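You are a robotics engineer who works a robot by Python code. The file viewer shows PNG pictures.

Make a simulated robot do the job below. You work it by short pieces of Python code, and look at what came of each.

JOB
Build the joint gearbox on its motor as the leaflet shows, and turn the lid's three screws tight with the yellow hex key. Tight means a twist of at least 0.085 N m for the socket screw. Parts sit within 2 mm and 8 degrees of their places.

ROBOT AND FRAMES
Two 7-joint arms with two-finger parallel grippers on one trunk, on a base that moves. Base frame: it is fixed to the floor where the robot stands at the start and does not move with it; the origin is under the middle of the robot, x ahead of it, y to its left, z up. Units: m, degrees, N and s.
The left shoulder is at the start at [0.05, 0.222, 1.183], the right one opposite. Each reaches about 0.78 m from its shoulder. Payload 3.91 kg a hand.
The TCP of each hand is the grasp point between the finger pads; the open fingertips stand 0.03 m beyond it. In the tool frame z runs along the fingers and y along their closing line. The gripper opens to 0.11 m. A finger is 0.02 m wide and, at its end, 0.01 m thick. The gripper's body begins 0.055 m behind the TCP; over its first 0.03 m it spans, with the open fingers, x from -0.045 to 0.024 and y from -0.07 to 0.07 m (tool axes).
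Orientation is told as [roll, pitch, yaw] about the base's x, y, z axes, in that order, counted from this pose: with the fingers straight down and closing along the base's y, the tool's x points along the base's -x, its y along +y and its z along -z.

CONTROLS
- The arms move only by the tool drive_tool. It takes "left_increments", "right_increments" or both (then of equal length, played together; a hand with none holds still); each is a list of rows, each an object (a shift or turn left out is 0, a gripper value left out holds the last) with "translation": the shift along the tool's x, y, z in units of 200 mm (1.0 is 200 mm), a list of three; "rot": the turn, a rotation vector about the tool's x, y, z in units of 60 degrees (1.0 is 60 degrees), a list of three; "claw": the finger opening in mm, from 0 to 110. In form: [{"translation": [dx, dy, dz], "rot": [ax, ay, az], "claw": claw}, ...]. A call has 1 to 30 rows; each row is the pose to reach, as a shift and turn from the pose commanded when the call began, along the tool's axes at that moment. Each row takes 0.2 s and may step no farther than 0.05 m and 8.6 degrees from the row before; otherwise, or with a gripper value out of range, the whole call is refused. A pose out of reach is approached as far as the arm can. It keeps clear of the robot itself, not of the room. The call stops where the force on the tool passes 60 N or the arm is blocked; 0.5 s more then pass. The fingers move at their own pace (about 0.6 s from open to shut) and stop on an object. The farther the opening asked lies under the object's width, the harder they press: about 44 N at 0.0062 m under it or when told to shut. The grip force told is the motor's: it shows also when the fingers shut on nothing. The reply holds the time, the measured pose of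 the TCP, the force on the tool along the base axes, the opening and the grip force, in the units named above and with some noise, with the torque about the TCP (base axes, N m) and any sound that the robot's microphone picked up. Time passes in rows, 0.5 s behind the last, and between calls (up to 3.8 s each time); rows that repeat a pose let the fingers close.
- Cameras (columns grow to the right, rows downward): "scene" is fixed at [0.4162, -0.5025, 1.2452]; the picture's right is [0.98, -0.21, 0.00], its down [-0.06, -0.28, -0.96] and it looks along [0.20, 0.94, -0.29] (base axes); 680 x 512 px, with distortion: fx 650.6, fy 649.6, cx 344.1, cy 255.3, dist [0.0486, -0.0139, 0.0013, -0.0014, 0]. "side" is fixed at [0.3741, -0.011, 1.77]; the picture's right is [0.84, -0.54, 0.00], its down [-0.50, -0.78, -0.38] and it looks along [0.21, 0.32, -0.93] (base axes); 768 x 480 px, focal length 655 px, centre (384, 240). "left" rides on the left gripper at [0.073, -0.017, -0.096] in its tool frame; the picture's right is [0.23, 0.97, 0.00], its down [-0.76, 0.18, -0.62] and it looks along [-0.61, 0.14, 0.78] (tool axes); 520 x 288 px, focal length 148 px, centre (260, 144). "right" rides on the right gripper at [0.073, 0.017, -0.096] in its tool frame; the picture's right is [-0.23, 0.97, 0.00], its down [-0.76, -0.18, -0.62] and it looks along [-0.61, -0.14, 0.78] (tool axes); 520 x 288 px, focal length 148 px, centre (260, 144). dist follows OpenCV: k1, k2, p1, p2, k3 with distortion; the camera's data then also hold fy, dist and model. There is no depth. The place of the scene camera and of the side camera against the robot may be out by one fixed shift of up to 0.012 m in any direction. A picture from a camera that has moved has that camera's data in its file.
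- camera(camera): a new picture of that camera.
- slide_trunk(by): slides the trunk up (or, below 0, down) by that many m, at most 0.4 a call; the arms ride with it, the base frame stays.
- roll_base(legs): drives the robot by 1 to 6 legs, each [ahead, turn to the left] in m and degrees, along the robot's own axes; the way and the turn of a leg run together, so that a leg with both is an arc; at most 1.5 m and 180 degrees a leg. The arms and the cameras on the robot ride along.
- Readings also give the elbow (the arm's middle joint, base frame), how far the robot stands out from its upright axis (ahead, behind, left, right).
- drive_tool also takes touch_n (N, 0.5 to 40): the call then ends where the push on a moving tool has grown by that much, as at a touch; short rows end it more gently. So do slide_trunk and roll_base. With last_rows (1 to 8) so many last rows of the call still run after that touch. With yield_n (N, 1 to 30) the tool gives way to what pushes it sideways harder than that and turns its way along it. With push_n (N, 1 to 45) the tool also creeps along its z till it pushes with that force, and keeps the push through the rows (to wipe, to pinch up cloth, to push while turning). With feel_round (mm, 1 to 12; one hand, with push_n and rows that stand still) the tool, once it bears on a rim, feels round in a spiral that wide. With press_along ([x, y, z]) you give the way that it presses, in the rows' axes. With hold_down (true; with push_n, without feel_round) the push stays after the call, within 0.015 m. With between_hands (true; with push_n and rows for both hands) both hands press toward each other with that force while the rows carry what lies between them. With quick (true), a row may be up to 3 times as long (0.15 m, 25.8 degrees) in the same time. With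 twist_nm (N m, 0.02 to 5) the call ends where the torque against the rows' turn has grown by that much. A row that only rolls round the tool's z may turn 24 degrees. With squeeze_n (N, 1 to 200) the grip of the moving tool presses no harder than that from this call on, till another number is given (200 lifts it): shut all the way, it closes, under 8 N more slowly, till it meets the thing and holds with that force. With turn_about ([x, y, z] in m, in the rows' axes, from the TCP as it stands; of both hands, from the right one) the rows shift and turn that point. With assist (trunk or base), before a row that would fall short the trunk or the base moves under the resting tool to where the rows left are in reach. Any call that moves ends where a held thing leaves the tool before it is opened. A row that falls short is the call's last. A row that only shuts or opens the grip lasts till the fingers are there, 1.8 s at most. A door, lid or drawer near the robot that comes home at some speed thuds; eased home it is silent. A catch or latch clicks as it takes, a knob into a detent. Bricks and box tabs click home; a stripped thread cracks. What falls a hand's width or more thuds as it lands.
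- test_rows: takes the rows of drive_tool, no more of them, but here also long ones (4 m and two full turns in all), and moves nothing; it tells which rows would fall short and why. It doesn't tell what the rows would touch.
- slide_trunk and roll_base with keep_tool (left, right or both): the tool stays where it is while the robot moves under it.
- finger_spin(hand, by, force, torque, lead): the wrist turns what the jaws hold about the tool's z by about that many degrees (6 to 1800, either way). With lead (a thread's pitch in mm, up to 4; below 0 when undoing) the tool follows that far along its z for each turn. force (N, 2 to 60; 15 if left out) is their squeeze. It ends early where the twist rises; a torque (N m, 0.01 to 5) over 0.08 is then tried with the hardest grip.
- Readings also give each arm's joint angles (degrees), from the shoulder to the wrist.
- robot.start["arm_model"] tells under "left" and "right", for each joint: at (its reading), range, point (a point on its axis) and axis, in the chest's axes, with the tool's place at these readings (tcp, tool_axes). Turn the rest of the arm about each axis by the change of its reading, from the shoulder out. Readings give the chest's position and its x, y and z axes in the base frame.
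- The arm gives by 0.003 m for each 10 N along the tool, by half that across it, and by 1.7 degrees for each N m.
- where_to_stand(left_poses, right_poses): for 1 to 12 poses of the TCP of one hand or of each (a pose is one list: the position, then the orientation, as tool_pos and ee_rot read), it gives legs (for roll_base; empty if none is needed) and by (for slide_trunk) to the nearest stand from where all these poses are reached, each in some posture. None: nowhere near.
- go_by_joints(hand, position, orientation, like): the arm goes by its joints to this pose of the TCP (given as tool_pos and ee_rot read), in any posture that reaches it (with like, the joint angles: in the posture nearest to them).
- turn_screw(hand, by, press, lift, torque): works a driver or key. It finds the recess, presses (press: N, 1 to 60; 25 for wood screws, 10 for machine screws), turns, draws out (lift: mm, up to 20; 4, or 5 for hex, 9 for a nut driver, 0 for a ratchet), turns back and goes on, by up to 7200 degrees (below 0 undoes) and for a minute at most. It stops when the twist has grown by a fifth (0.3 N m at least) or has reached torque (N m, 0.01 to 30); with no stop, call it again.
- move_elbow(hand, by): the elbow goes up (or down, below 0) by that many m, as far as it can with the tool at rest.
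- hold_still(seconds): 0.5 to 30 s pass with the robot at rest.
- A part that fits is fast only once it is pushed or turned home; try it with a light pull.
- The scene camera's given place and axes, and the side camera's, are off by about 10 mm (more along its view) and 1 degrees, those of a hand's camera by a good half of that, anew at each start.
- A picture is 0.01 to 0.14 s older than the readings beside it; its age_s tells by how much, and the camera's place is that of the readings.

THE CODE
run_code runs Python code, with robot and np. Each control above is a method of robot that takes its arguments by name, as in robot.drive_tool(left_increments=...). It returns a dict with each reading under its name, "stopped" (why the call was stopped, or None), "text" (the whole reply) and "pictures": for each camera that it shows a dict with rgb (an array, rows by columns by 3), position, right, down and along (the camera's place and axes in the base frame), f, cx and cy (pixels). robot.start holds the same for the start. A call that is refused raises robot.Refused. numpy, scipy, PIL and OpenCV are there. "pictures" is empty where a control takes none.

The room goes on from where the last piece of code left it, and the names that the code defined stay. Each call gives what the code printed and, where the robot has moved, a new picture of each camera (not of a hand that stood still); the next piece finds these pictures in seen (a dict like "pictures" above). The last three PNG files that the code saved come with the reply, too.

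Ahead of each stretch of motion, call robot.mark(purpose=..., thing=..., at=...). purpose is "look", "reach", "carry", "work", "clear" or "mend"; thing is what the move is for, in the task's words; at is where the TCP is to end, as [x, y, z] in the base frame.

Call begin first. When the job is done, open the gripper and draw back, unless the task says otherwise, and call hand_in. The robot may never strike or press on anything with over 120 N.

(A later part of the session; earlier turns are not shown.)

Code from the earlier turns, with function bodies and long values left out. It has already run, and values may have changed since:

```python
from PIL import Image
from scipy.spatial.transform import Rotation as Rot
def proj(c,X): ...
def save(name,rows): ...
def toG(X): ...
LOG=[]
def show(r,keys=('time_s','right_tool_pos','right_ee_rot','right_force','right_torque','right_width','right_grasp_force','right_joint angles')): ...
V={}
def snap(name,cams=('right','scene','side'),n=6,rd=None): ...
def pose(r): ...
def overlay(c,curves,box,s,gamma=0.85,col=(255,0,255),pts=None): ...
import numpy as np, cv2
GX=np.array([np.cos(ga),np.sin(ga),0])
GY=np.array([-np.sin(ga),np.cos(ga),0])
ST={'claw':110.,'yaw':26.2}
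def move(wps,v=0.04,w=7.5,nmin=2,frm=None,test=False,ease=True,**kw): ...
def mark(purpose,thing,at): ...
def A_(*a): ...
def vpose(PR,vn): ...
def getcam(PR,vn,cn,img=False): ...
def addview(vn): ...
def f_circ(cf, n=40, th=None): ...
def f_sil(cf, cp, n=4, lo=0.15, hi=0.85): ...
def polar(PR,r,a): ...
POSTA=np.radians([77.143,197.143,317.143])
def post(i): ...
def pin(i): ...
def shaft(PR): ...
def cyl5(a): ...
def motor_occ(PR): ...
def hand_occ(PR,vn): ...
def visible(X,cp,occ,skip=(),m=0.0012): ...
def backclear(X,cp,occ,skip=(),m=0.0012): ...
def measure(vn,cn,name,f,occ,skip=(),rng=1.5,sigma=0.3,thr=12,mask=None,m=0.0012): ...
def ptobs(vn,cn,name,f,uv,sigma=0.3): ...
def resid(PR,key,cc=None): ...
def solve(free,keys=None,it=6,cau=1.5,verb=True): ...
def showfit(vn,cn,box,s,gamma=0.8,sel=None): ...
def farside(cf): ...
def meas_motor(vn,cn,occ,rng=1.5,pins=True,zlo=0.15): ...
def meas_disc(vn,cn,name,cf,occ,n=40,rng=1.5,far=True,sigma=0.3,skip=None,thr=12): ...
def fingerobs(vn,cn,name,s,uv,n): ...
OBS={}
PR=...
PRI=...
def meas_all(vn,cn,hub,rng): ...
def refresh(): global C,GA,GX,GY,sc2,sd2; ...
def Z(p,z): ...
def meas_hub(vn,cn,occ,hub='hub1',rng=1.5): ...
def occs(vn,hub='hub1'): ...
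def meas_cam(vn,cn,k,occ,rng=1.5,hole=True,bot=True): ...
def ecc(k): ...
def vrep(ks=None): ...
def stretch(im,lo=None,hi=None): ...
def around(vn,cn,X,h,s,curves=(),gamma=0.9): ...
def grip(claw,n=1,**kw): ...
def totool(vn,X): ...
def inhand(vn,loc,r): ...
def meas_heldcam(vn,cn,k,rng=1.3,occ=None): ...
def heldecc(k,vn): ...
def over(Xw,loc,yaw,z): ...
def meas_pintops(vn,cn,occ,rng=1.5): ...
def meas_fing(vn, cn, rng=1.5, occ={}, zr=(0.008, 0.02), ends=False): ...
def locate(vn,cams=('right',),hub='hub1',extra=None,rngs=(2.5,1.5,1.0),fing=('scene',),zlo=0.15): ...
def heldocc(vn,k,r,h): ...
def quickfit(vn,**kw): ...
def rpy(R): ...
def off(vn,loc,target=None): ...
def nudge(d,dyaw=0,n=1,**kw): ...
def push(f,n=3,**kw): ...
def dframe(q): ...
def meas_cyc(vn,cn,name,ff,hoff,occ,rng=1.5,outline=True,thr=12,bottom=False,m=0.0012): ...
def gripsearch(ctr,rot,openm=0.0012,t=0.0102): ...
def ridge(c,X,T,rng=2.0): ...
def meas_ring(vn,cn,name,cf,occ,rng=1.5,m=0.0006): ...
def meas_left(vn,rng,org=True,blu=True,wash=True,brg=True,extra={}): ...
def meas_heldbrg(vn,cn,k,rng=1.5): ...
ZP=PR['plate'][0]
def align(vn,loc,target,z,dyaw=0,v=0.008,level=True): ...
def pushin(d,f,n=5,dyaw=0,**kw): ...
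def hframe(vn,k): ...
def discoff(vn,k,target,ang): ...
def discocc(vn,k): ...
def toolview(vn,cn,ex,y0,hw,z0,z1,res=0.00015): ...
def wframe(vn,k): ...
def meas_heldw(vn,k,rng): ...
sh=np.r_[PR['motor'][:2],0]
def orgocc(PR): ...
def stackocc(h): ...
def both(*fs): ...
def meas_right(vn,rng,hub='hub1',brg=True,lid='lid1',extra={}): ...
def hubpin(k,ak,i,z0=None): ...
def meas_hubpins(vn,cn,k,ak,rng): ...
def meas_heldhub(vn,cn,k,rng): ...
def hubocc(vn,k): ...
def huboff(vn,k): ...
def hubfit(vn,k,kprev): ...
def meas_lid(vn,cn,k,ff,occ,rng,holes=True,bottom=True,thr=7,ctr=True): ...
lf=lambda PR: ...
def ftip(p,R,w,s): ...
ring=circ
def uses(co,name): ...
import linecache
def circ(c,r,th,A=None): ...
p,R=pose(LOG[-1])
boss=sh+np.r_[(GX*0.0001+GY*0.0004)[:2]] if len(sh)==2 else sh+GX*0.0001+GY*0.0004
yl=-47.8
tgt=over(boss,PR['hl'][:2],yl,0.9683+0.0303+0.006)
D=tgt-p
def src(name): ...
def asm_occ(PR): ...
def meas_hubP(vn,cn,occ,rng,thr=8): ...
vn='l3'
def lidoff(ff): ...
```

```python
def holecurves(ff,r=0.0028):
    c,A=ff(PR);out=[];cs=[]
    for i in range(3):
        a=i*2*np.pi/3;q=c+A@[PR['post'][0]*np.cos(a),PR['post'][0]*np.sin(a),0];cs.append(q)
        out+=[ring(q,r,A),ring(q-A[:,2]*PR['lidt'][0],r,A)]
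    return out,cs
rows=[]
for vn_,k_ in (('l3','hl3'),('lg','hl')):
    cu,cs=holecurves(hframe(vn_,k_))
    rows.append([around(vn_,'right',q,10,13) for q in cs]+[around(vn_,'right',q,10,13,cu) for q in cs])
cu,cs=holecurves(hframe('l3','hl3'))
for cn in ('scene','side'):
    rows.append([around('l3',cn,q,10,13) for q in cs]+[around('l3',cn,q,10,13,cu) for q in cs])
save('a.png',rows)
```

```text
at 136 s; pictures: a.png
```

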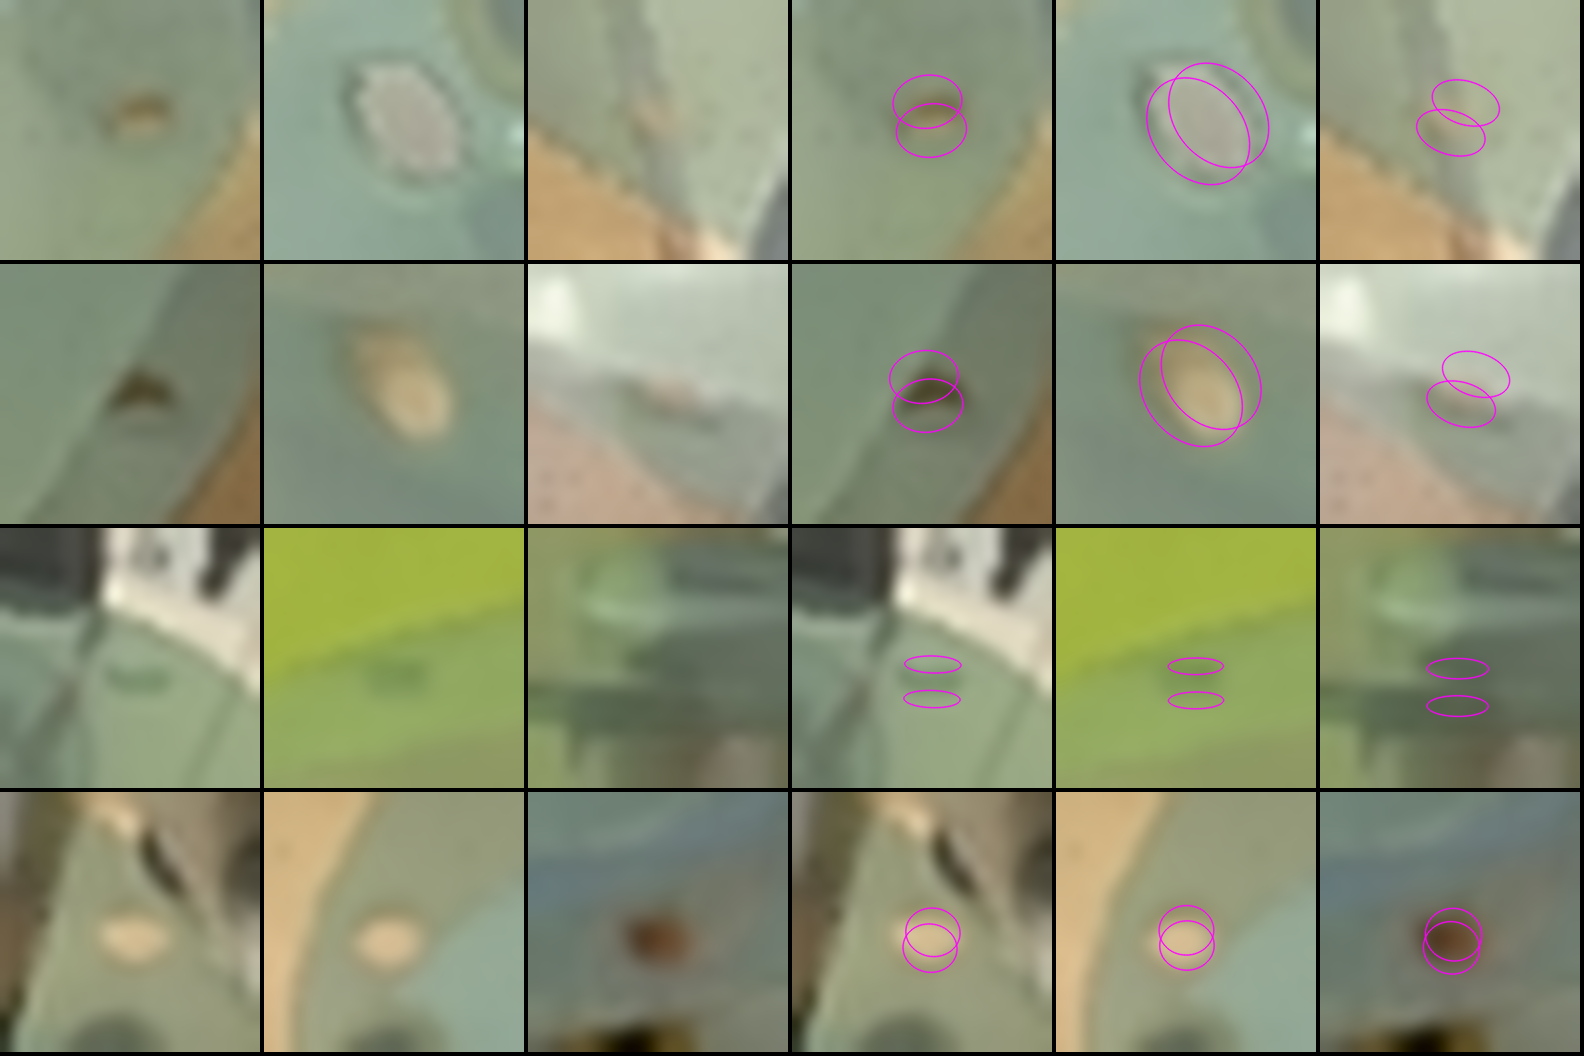

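```python
def lidfit(vn,k,k0):
    snap(vn);addview(vn);PR['v_'+vn]=PR['v_l3'].copy()*0.7
    PR[k]=PR[k0].copy();PRI[k]=(PR[k0].copy(),np.array([.0002,.0002,.0003,.003,.004,.004]))
    for rng in (2.5,1.5,1.0):
        occ=occs(vn,None);occ.update(asm_occ(PR))
        meas_motor(vn,'right',occ,rng,zlo=0.6);meas_pintops(vn,'right',occ,rng)
        meas_hubP(vn,'right',occ,rng)
        meas_fing(vn,'scene',rng,{})
        o2=hand_occ(PR,vn)
        for cn in ('right','scene'): meas_lid(vn,cn,'lid',hframe(vn,k),o2,rng,holes=(cn=='right'),ctr=(cn=='right'))
        solve(['v_'+vn,k],verb=False)
    vrep([vn]);print(np.round(PR[k][:3]*1e3,2),np.round(np.degrees(PR[k][3:]),2));return lidoff(hframe(vn,k))
def lidcorr(vn,k,d,a):
    p,R=vpose(PR,vn);arm=R@PR[k][:3]
    return -d+arm-Rot.from_euler('z',-a,degrees=True).as_matrix()@arm
d,a=lidoff(hframe('l3','hl3'))
dd=lidcorr('l3','hl3',d,0.65)*0.85;dd[2]=-0.0040;print(dd)
r=nudge(dd,-0.6)
d,a=lidfit('l4','hl4','hl3')
cu,cs=holecurves(hframe('l4','hl4'),0.0031)
save('a.png',[[showfit('l4','right',(140,40,320,190),6)]])
save('b.png',[[showfit('l4','scene',(300,220,430,340),8)]])
save('c.png',[[around('l4',cn,q,10,13) for q in cs]+[around('l4',cn,q,10,13,cu) for q in cs] for cn in ('right','side')])
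```

```text
lid-boss G mm -0.38 1.18 lid-shaft [-0.24  1.18] top z 0.978 ang 0.66 tilt [ 0.29 -0.14]
[-0.0006 -0.001  -0.004 ]
None | time_s=136.9 tool_pos=[0.6192, 0.2919, 1.0005] ee_rot=[0.0, -0.1, -48.4] force=[-0.1, -0.1, 0.0] torque=[0.02, -0.01, -0.02] width=0.0499 grasp_force=25.9 joint angles=[85.7, 34.3, -83.7, 93.6, -93.4, 94.2, -46.4]
    ["right joints allow a turn about the tool's z of: [220.0, -120.0]"]
l4 fit-reading [-0.31  0.64 -0.12] fit-given [-1.4  -1.18 -0.69] rot [-0.01 -0.22  0.  ]
[  0.02 -37.62  26.21] [58.3  -0.31  0.38]
lid-boss G mm -0.16 -0.14 lid-shaft [-0.02 -0.14] top z 0.9741 ang -0.33 tilt [0.27 0.09]
at 137 s; pictures: scene, right, side, a.png, b.png, c.png
```

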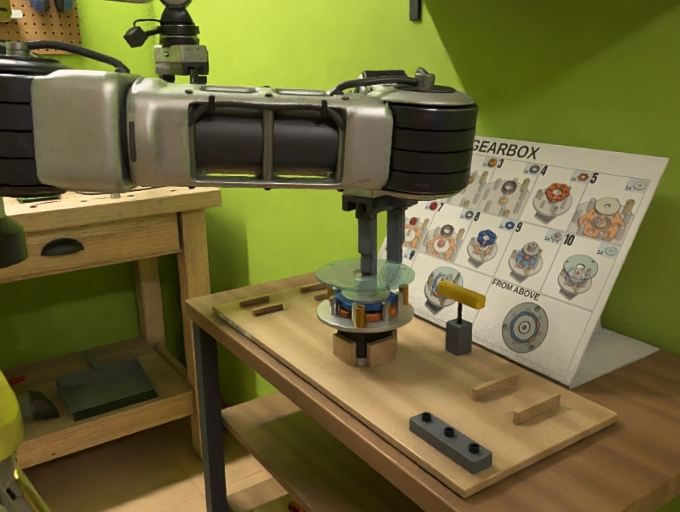

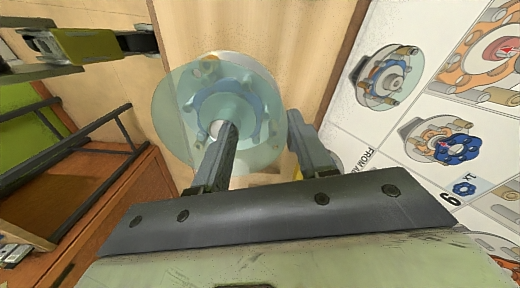

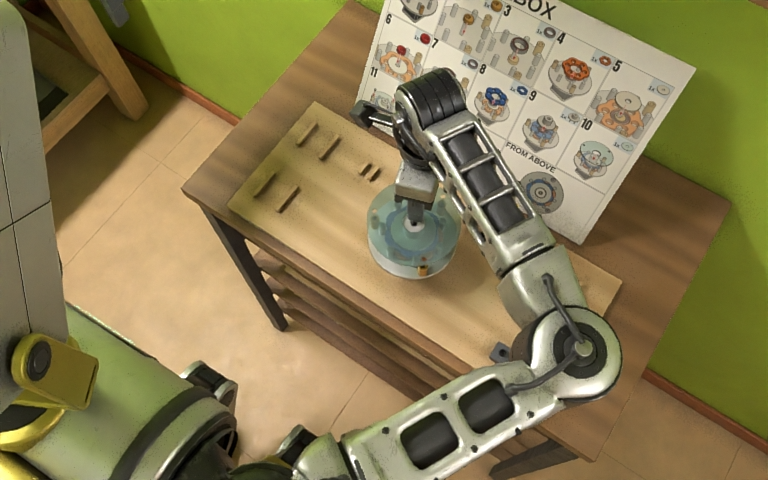

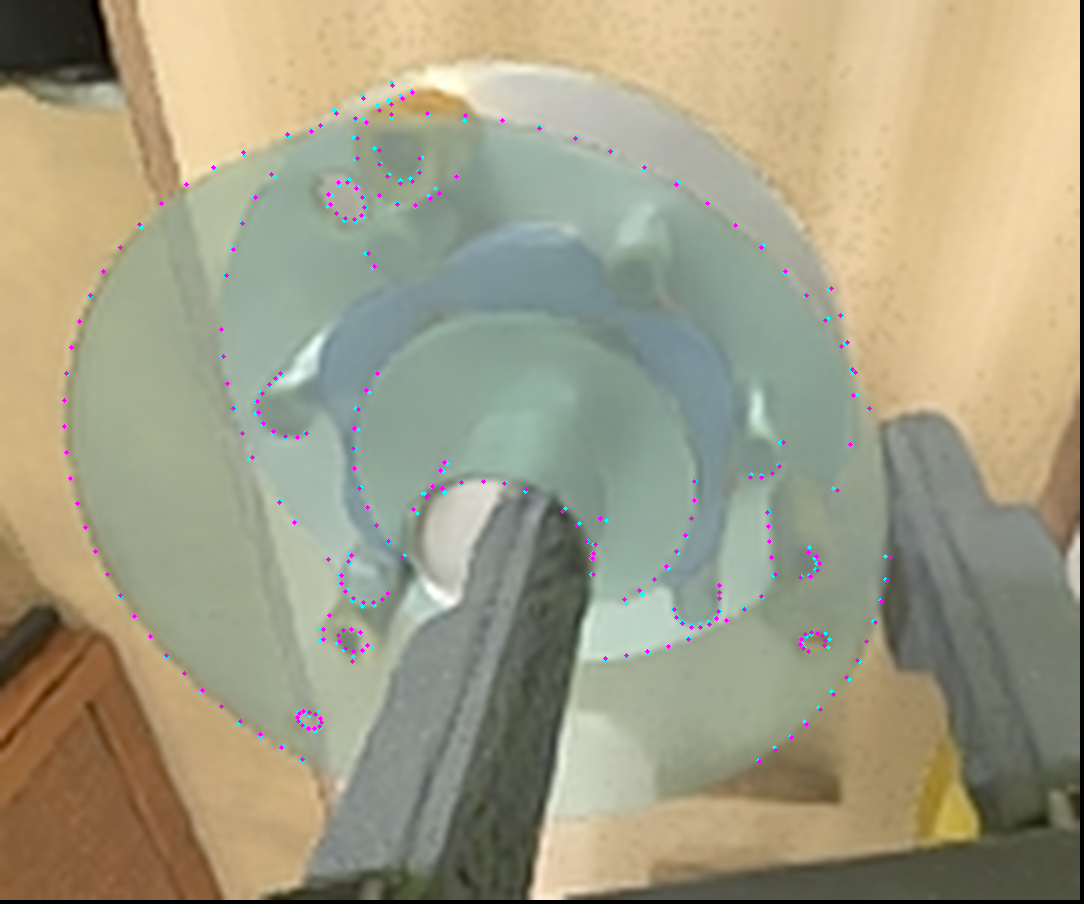

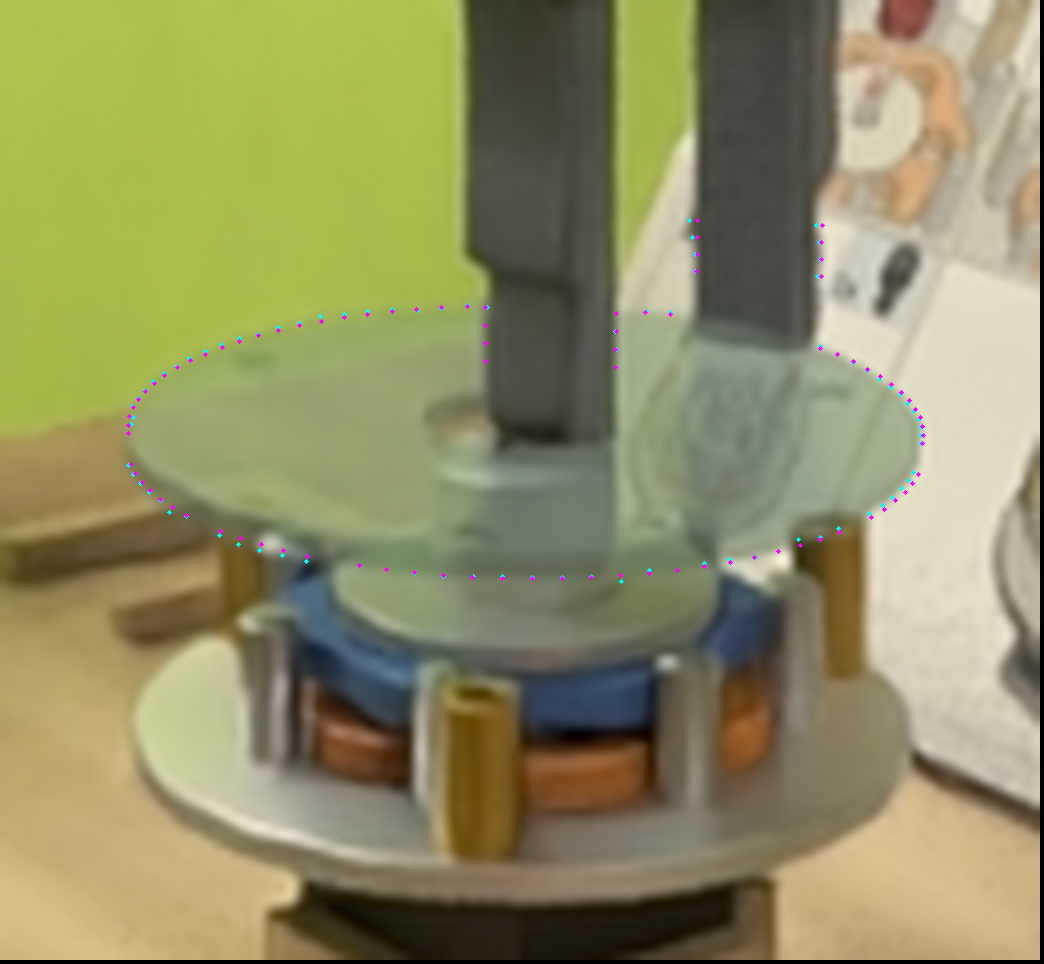

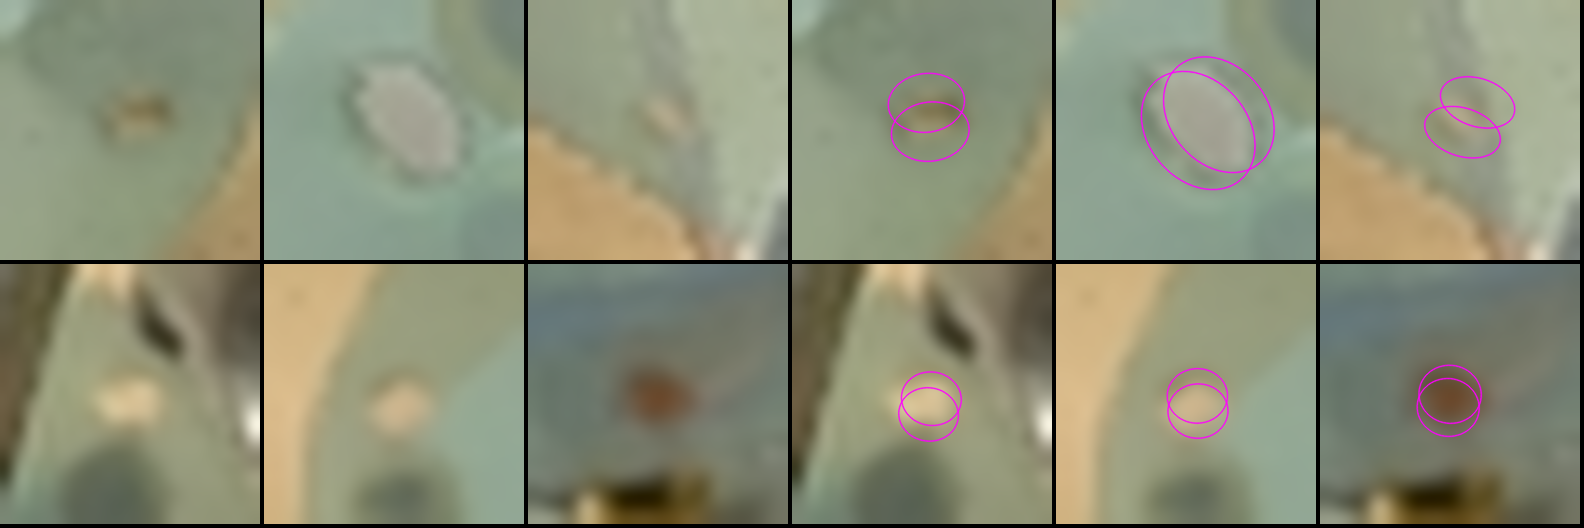

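```python
r=pushin([0,0],3,n=4)
d,a=lidfit('l5','hl5','hl4')
cu,cs=holecurves(hframe('l5','hl5'),0.0031)
save('a.png',[[showfit('l5','right',(140,40,320,190),6)]])
save('b.png',[[around('l5','scene',Z(boss,.96),65,8)]])
save('c.png',[[around('l5',cn,q,10,13) for q in cs]+[around('l5',cn,q,10,13,cu) for q in cs] for cn in ('right','side')])
```

```text
None | time_s=137.9 tool_pos=[0.6203, 0.2924, 1.0003] ee_rot=[-0.1, -0.1, -48.4] force=[0.0, -0.4, 2.9] torque=[-0.03, 0.03, 0.0] width=0.0499 grasp_force=25.8 joint angles=[85.5, 34.2, -83.7, 93.3, -93.4, 94.2, -46.6]
    ["right joints allow a turn about the tool's z of: [220.0, -120.0]"]
l5 fit-reading [-1.32  0.36 -1.12] fit-given [-2.27 -0.07  0.69] rot [ 0.   -0.18 -0.02]
[ -0.   -37.63  26.26] [58.27 -0.34  0.41]
lid-boss G mm -0.3 0.0 lid-shaft [-0.16 -0.  ] top z 0.9729 ang -0.29 tilt [0.43 0.05]
at 138 s; pictures: scene, side, a.png, b.png, c.png
```

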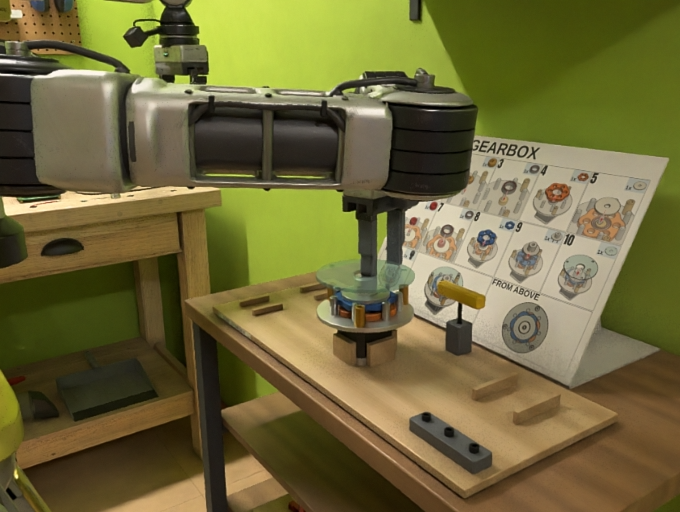

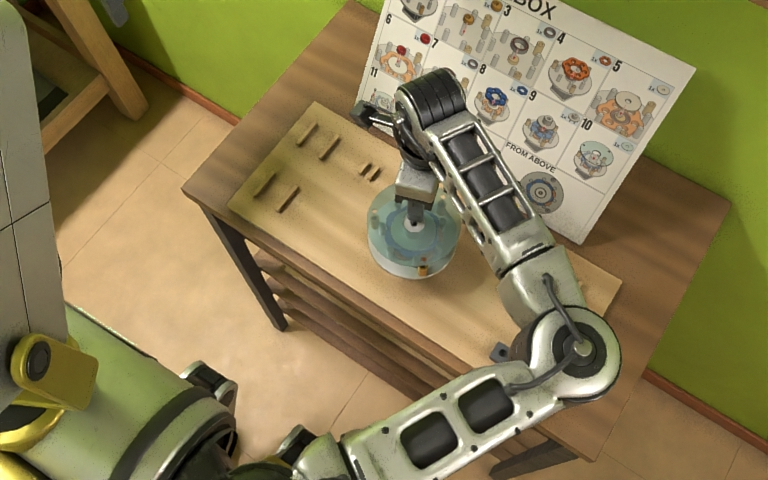

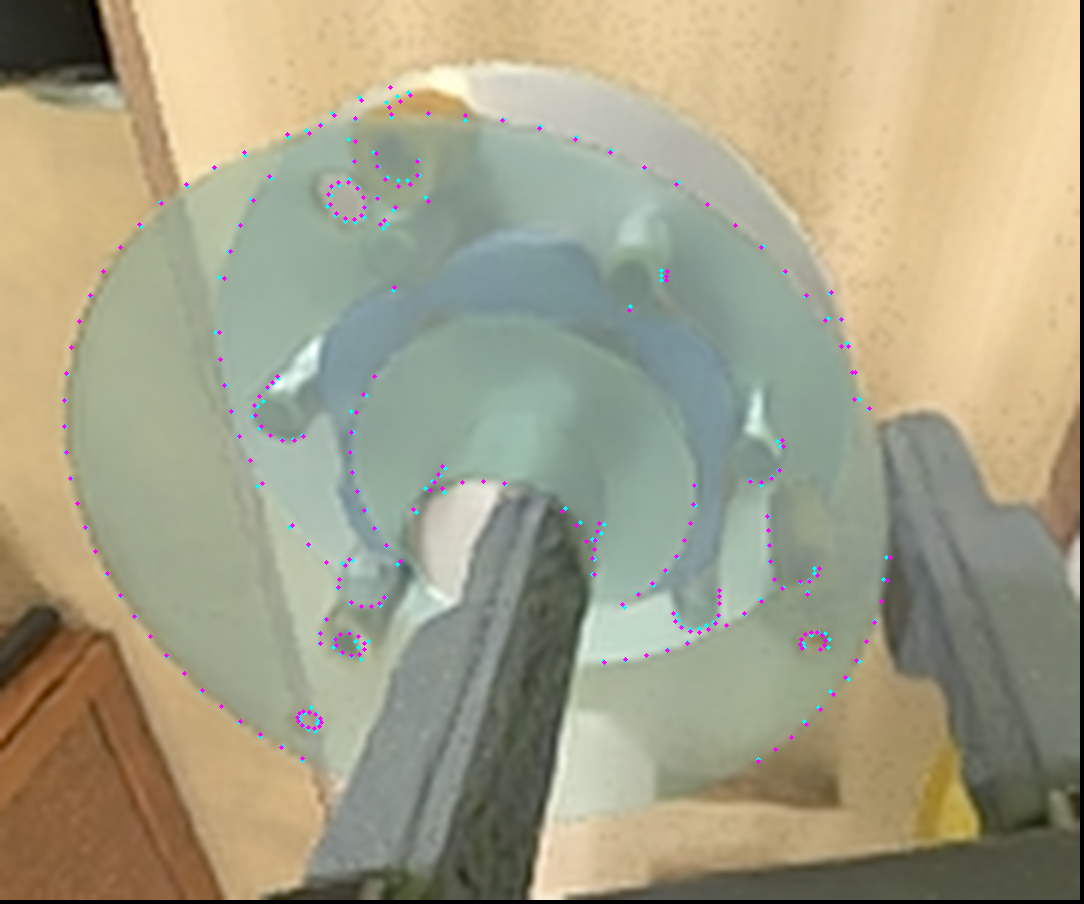

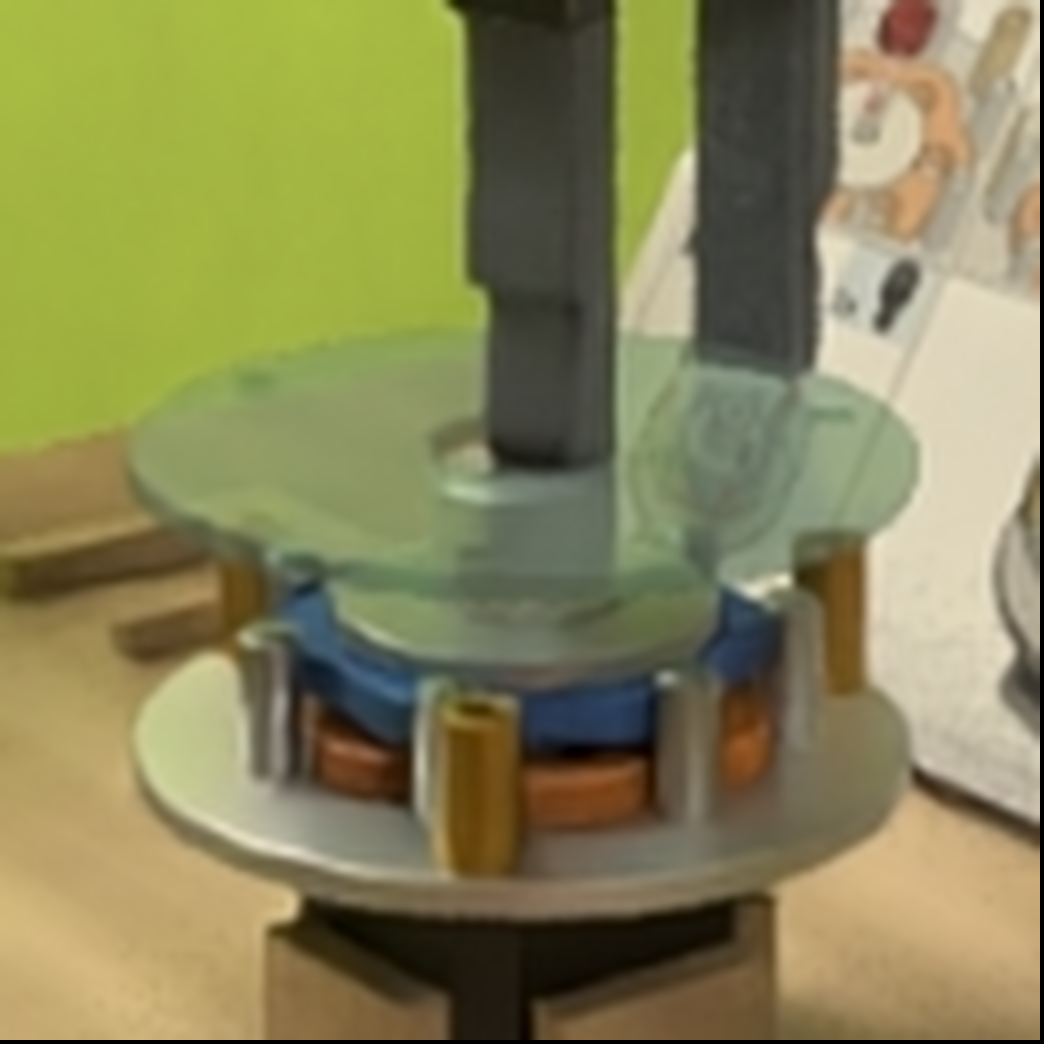

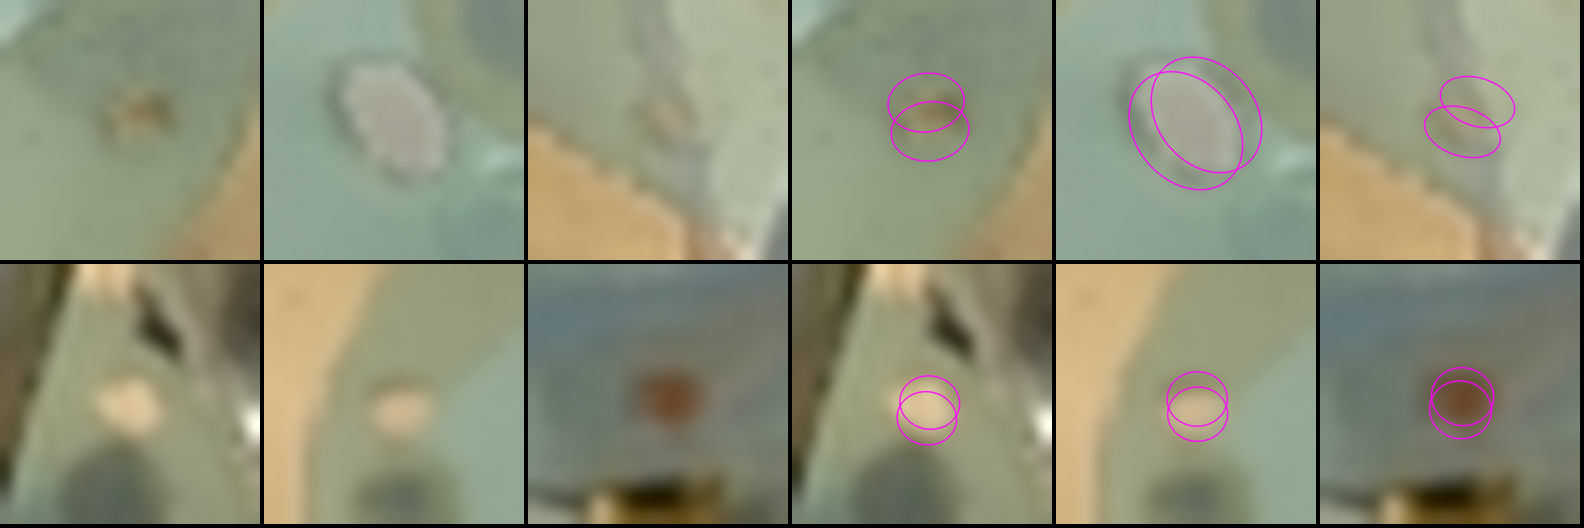

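```python
rows=[{'translation':[0,0,-0.001/0.2]},{'translation':[0,0,-0.001/0.2]},{'translation':[0,0,-0.001/0.2],'claw':57.0}]
r=robot.drive_tool(right_increments=rows);LOG.append(r);ST['claw']=57;show(r)
vn='l6';snap(vn);addview(vn);PR['v_l6']=PR['v_l5'].copy()
save('a.png',[[around(vn,'right',Z(boss,.95),70,7)]])
save('b.png',[[around(vn,'scene',Z(boss,.96),65,8)]])
save('c.png',[[around(vn,'side',Z(boss,.95),55,9)]])
```

```text
None | time_s=138.8 tool_pos=[0.6199, 0.2922, 1.0002] ee_rot=[-0.3, -0.1, -48.3] force=[0.1, -0.4, 2.9] torque=[-0.04, 0.07, 0.02] width=0.0572 grasp_force=0.1 joint angles=[85.5, 34.2, -83.7, 93.4, -93.3, 94.2, -46.6]
    ["right joints allow a turn about the tool's z of: [220.0, -120.0]"]
at 139 s; pictures: scene, right, side, a.png, b.png, c.png
```

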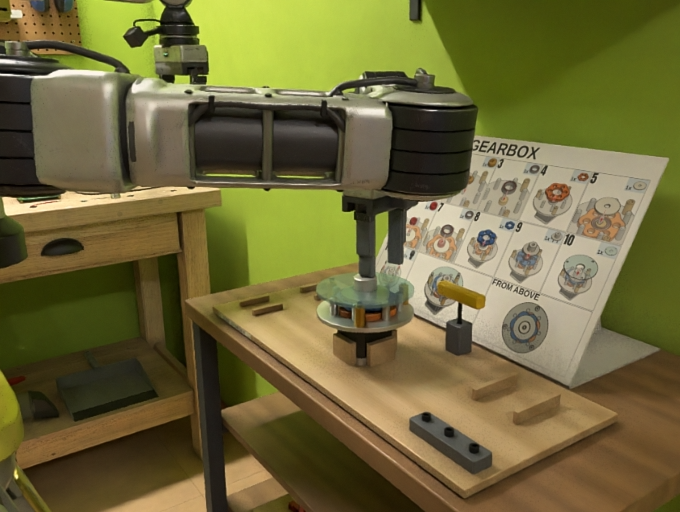

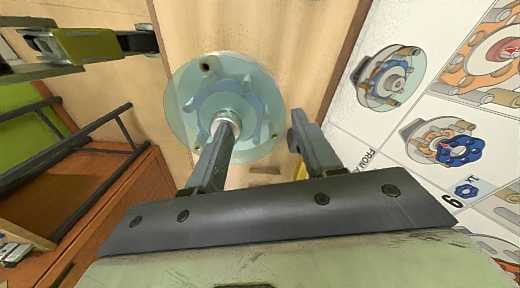

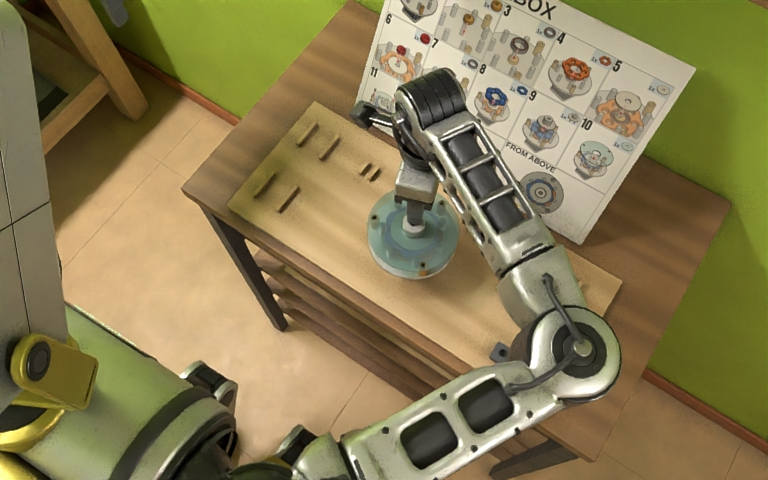

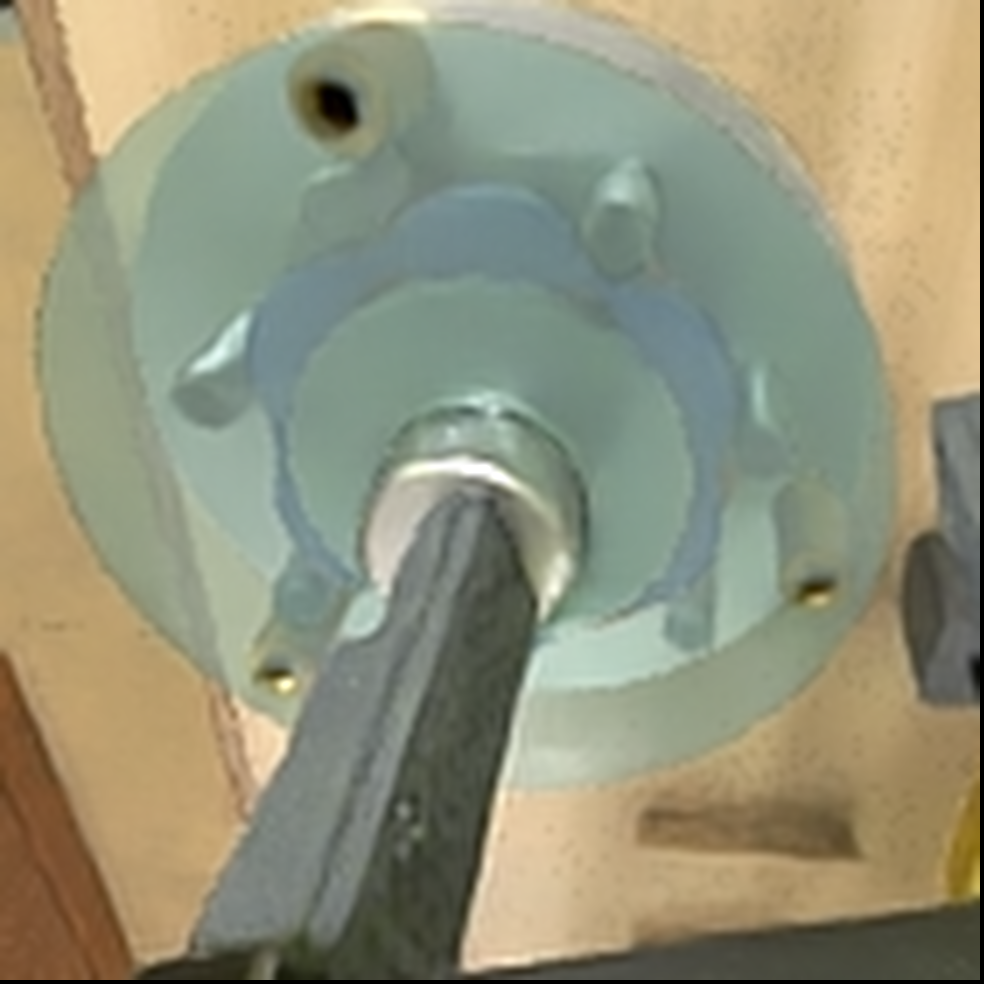

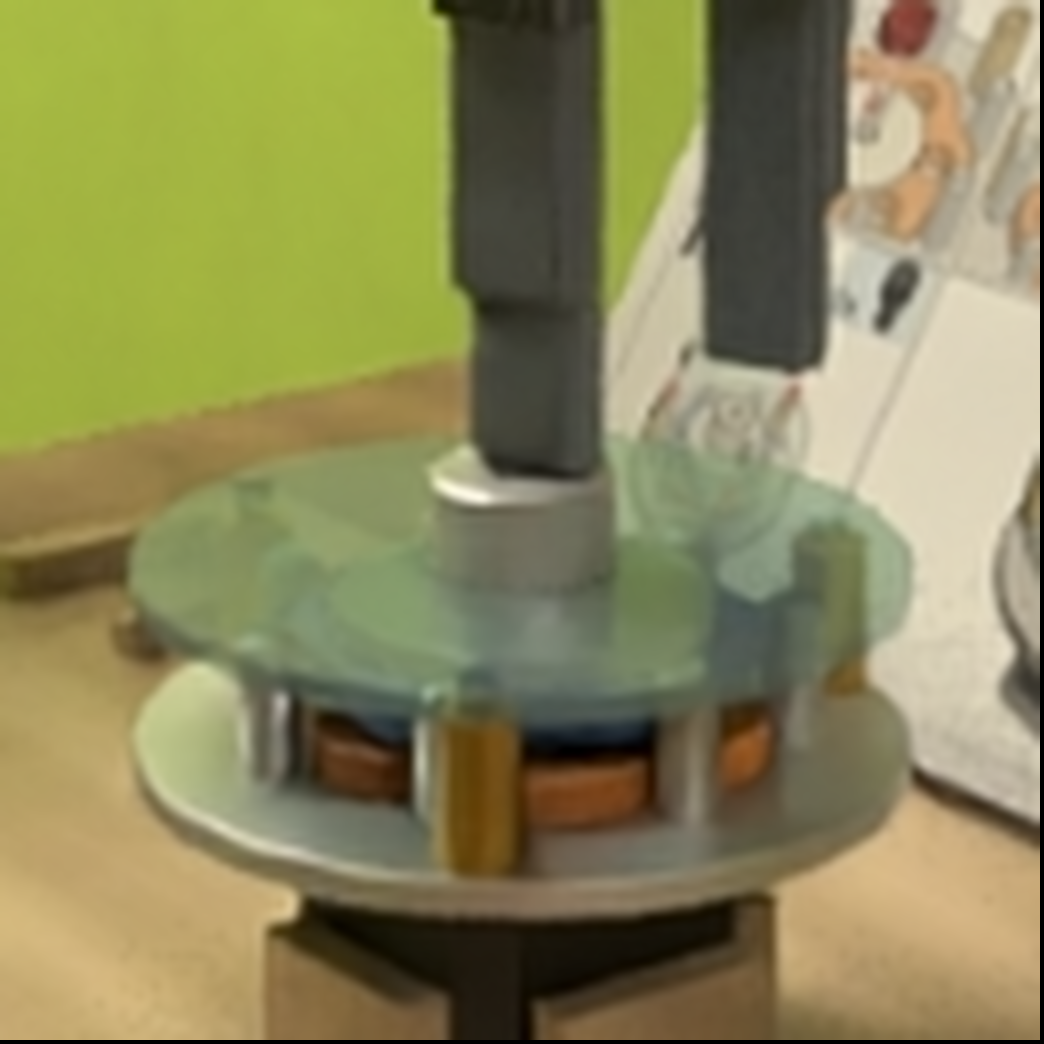

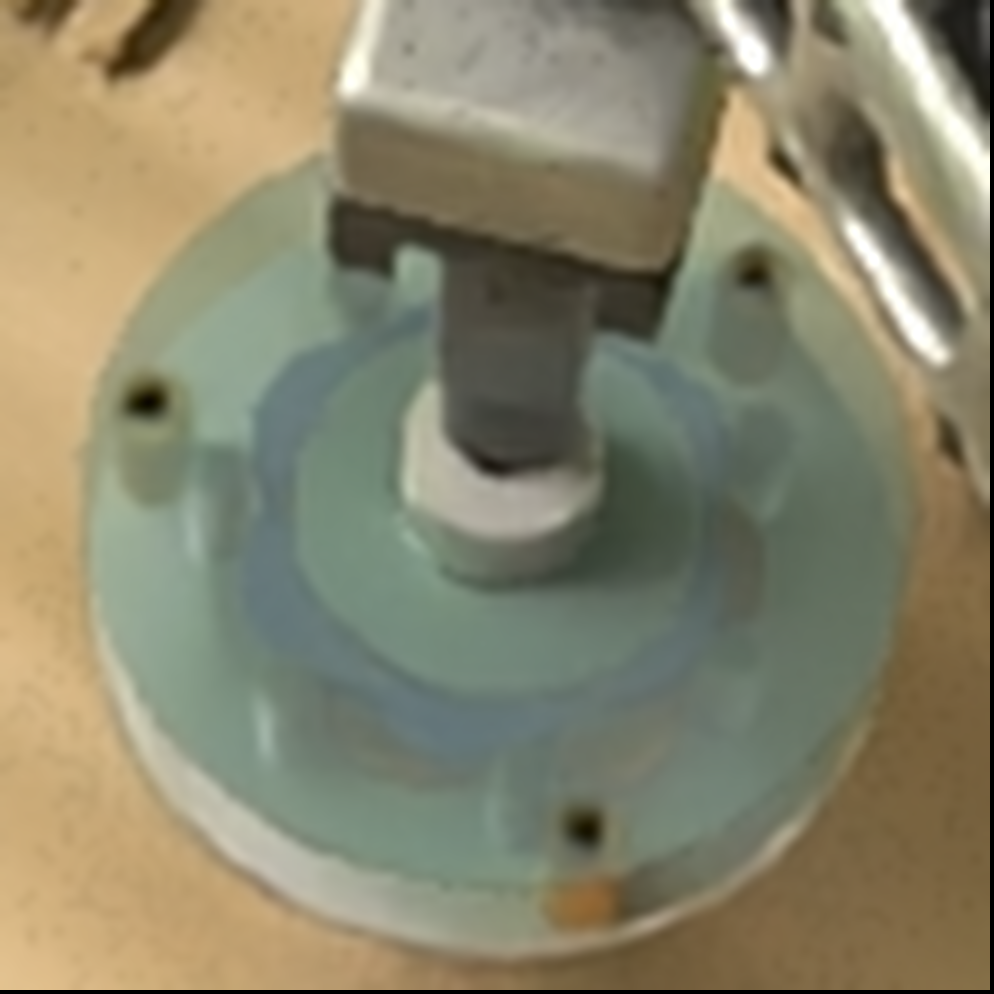

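```python
PR['lidP']=np.r_[PR['motor'][:2],0.9523,PR['motor'][2]+POSTA[0],0,0];PRI['lidP']=(PR['lidP'].copy(),np.array([.001,.001,.001,.02,.005,.005]))
def lP(PR):
    q=PR['lidP'];return q[:3],Rot.from_rotvec([q[4],q[5],0]).as_matrix()@Rot.from_euler('z',q[3]).as_matrix()
vn='l6'
for rng in (2.5,1.5,1.0):
    occ=occs(vn,None);occ.update(asm_occ(PR))
    meas_motor(vn,'right',occ,rng,zlo=0.6);meas_pintops(vn,'right',occ,rng)
    for i in range(3): OBS.pop((vn,'right','post%dh'%i),None)
    meas_hubP(vn,'right',occ,rng)
    meas_fing(vn,'scene',rng,{})
    o2=hand_occ(PR,vn);o2['boss']=occ['boss']
    for cn in ('right','scene','side'): meas_lid(vn,cn,'lid',lP,o2,rng,holes=False,ctr=False)
    solve(['v_'+vn,'lidP'],verb=False)
vrep([vn]);lidoff(lP)
cu,cs=holecurves(lP,0.0031)
pc=[ring(np.r_[post(i)(PR)[0],0.9487],0.0063) for i in range(3)]
save('a.png',[[around(vn,cn,q,10,13) for q in cs]+[around(vn,cn,q,10,13,cu+pc) for q in cs] for cn in ('right','side')])
save('b.png',[[around(vn,'right',cs[1],14,30),around(vn,'right',cs[1],14,30,cu+pc)]])
save('c.png',[[showfit(vn,'scene',(300,240,430,340),8)]])
```

```text
l6 fit-reading [-1.32  0.2  -1.21] fit-given [-2.18 -0.23  0.56] rot [-0.02 -0.12  0.01]
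lid-boss G mm -0.48 -0.3 lid-shaft [-0.34 -0.3 ] top z 0.9537 ang -1.88 tilt [ 0.01 -0.09]
at 139 s; pictures: a.png, b.png, c.png
```

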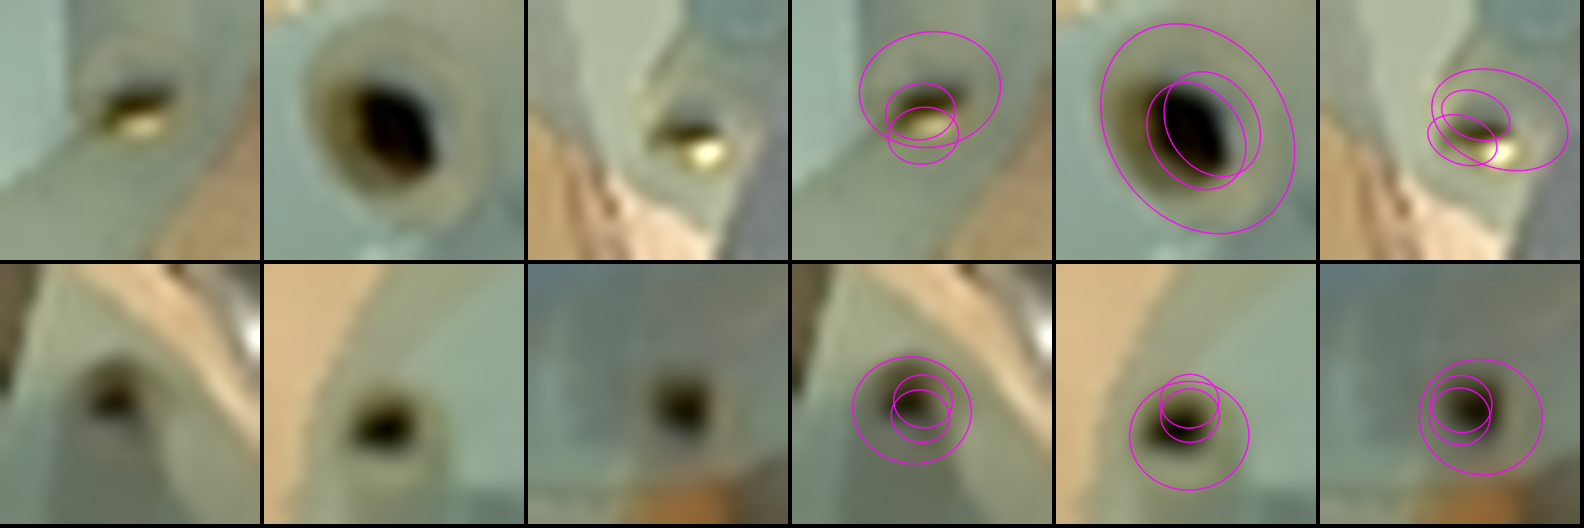

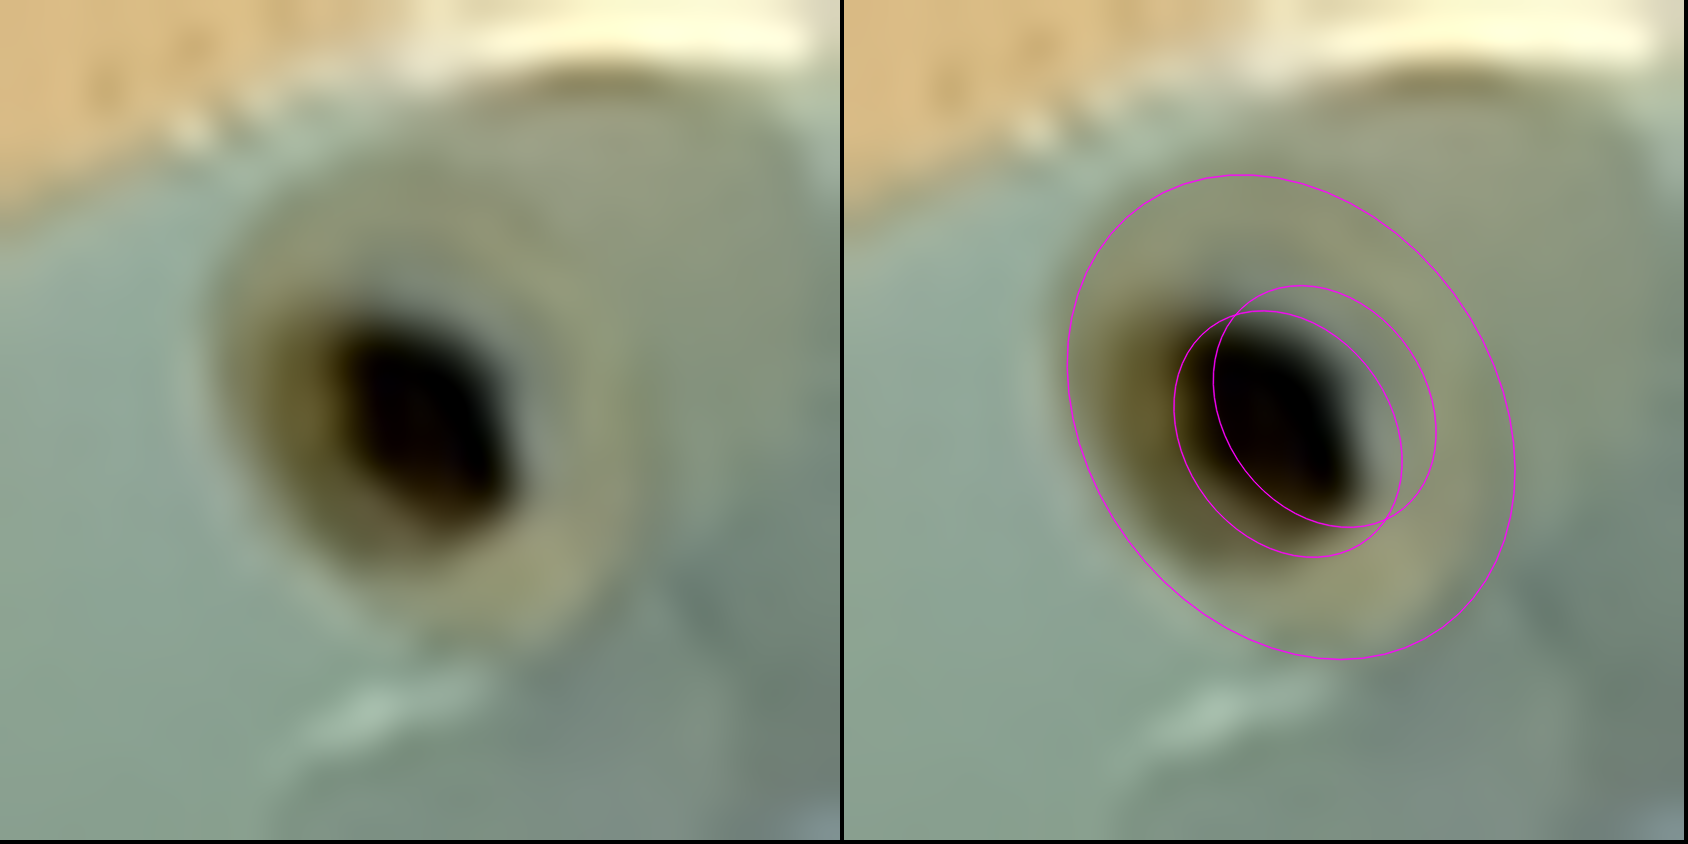

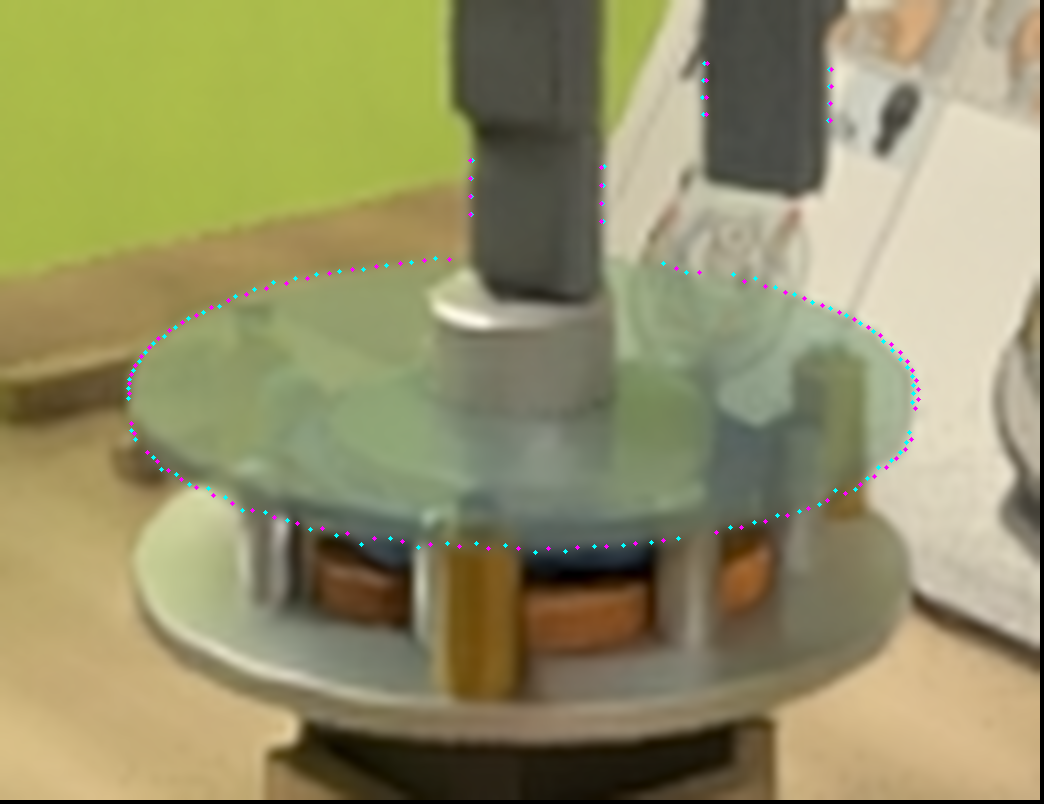

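```python
PR['lidP'][3]=PR['motor'][2]+POSTA[0]
cu,cs=holecurves(lP,0.0033)
ph=[ring(np.r_[post(i)(PR)[0],0.9493],0.0028) for i in range(3)]
def multi(vn,cn,X,h,s,sets,gamma=0.9):
    c=getcam(PR,vn,cn,True);u=proj(c,X)[0];x0,y0,x1,y1=[int(round(b)) for b in (u[0]-h,u[1]-h,u[0]+h,u[1]+h)]
    im=overlay(c,[],(x0,y0,x1,y1),s,gamma);x0=max(x0,0);y0=max(y0,0)
    for curves,col in sets:
        for cu_ in curves:
            uv=(proj(c,cu_)-[x0,y0]+.5)*s-.5
            if len(uv)==1: cv2.drawMarker(im,tuple(np.round(uv[0]).astype(int).tolist()),col,0,9,1)
            else: cv2.polylines(im,[np.round(uv*16).astype(np.int32)],False,col,1,cv2.LINE_AA,4)
    return im
MAG,CYA,YEL=(255,0,255),(0,255,255),(255,255,0)
sets=[(cu[0::2],MAG),(cu[1::2],CYA),(pc,YEL)]
save('a.png',[[multi(vn,'right',q,10,26,sets,0.6) for q in cs],[multi(vn,'side',q,8,32,sets,0.6) for q in cs]])
save('b.png',[[multi(vn,'right',q,10,26,[],0.6) for q in cs],[multi(vn,'side',q,8,32,[],0.6) for q in cs]])
save('c.png',[[multi(vn,'scene',q,10,26,sets,0.8) for q in cs],[multi(vn,'scene',q,10,26,[],0.8) for q in cs]])
```

```text
at 139 s; pictures: a.png, b.png, c.png
```

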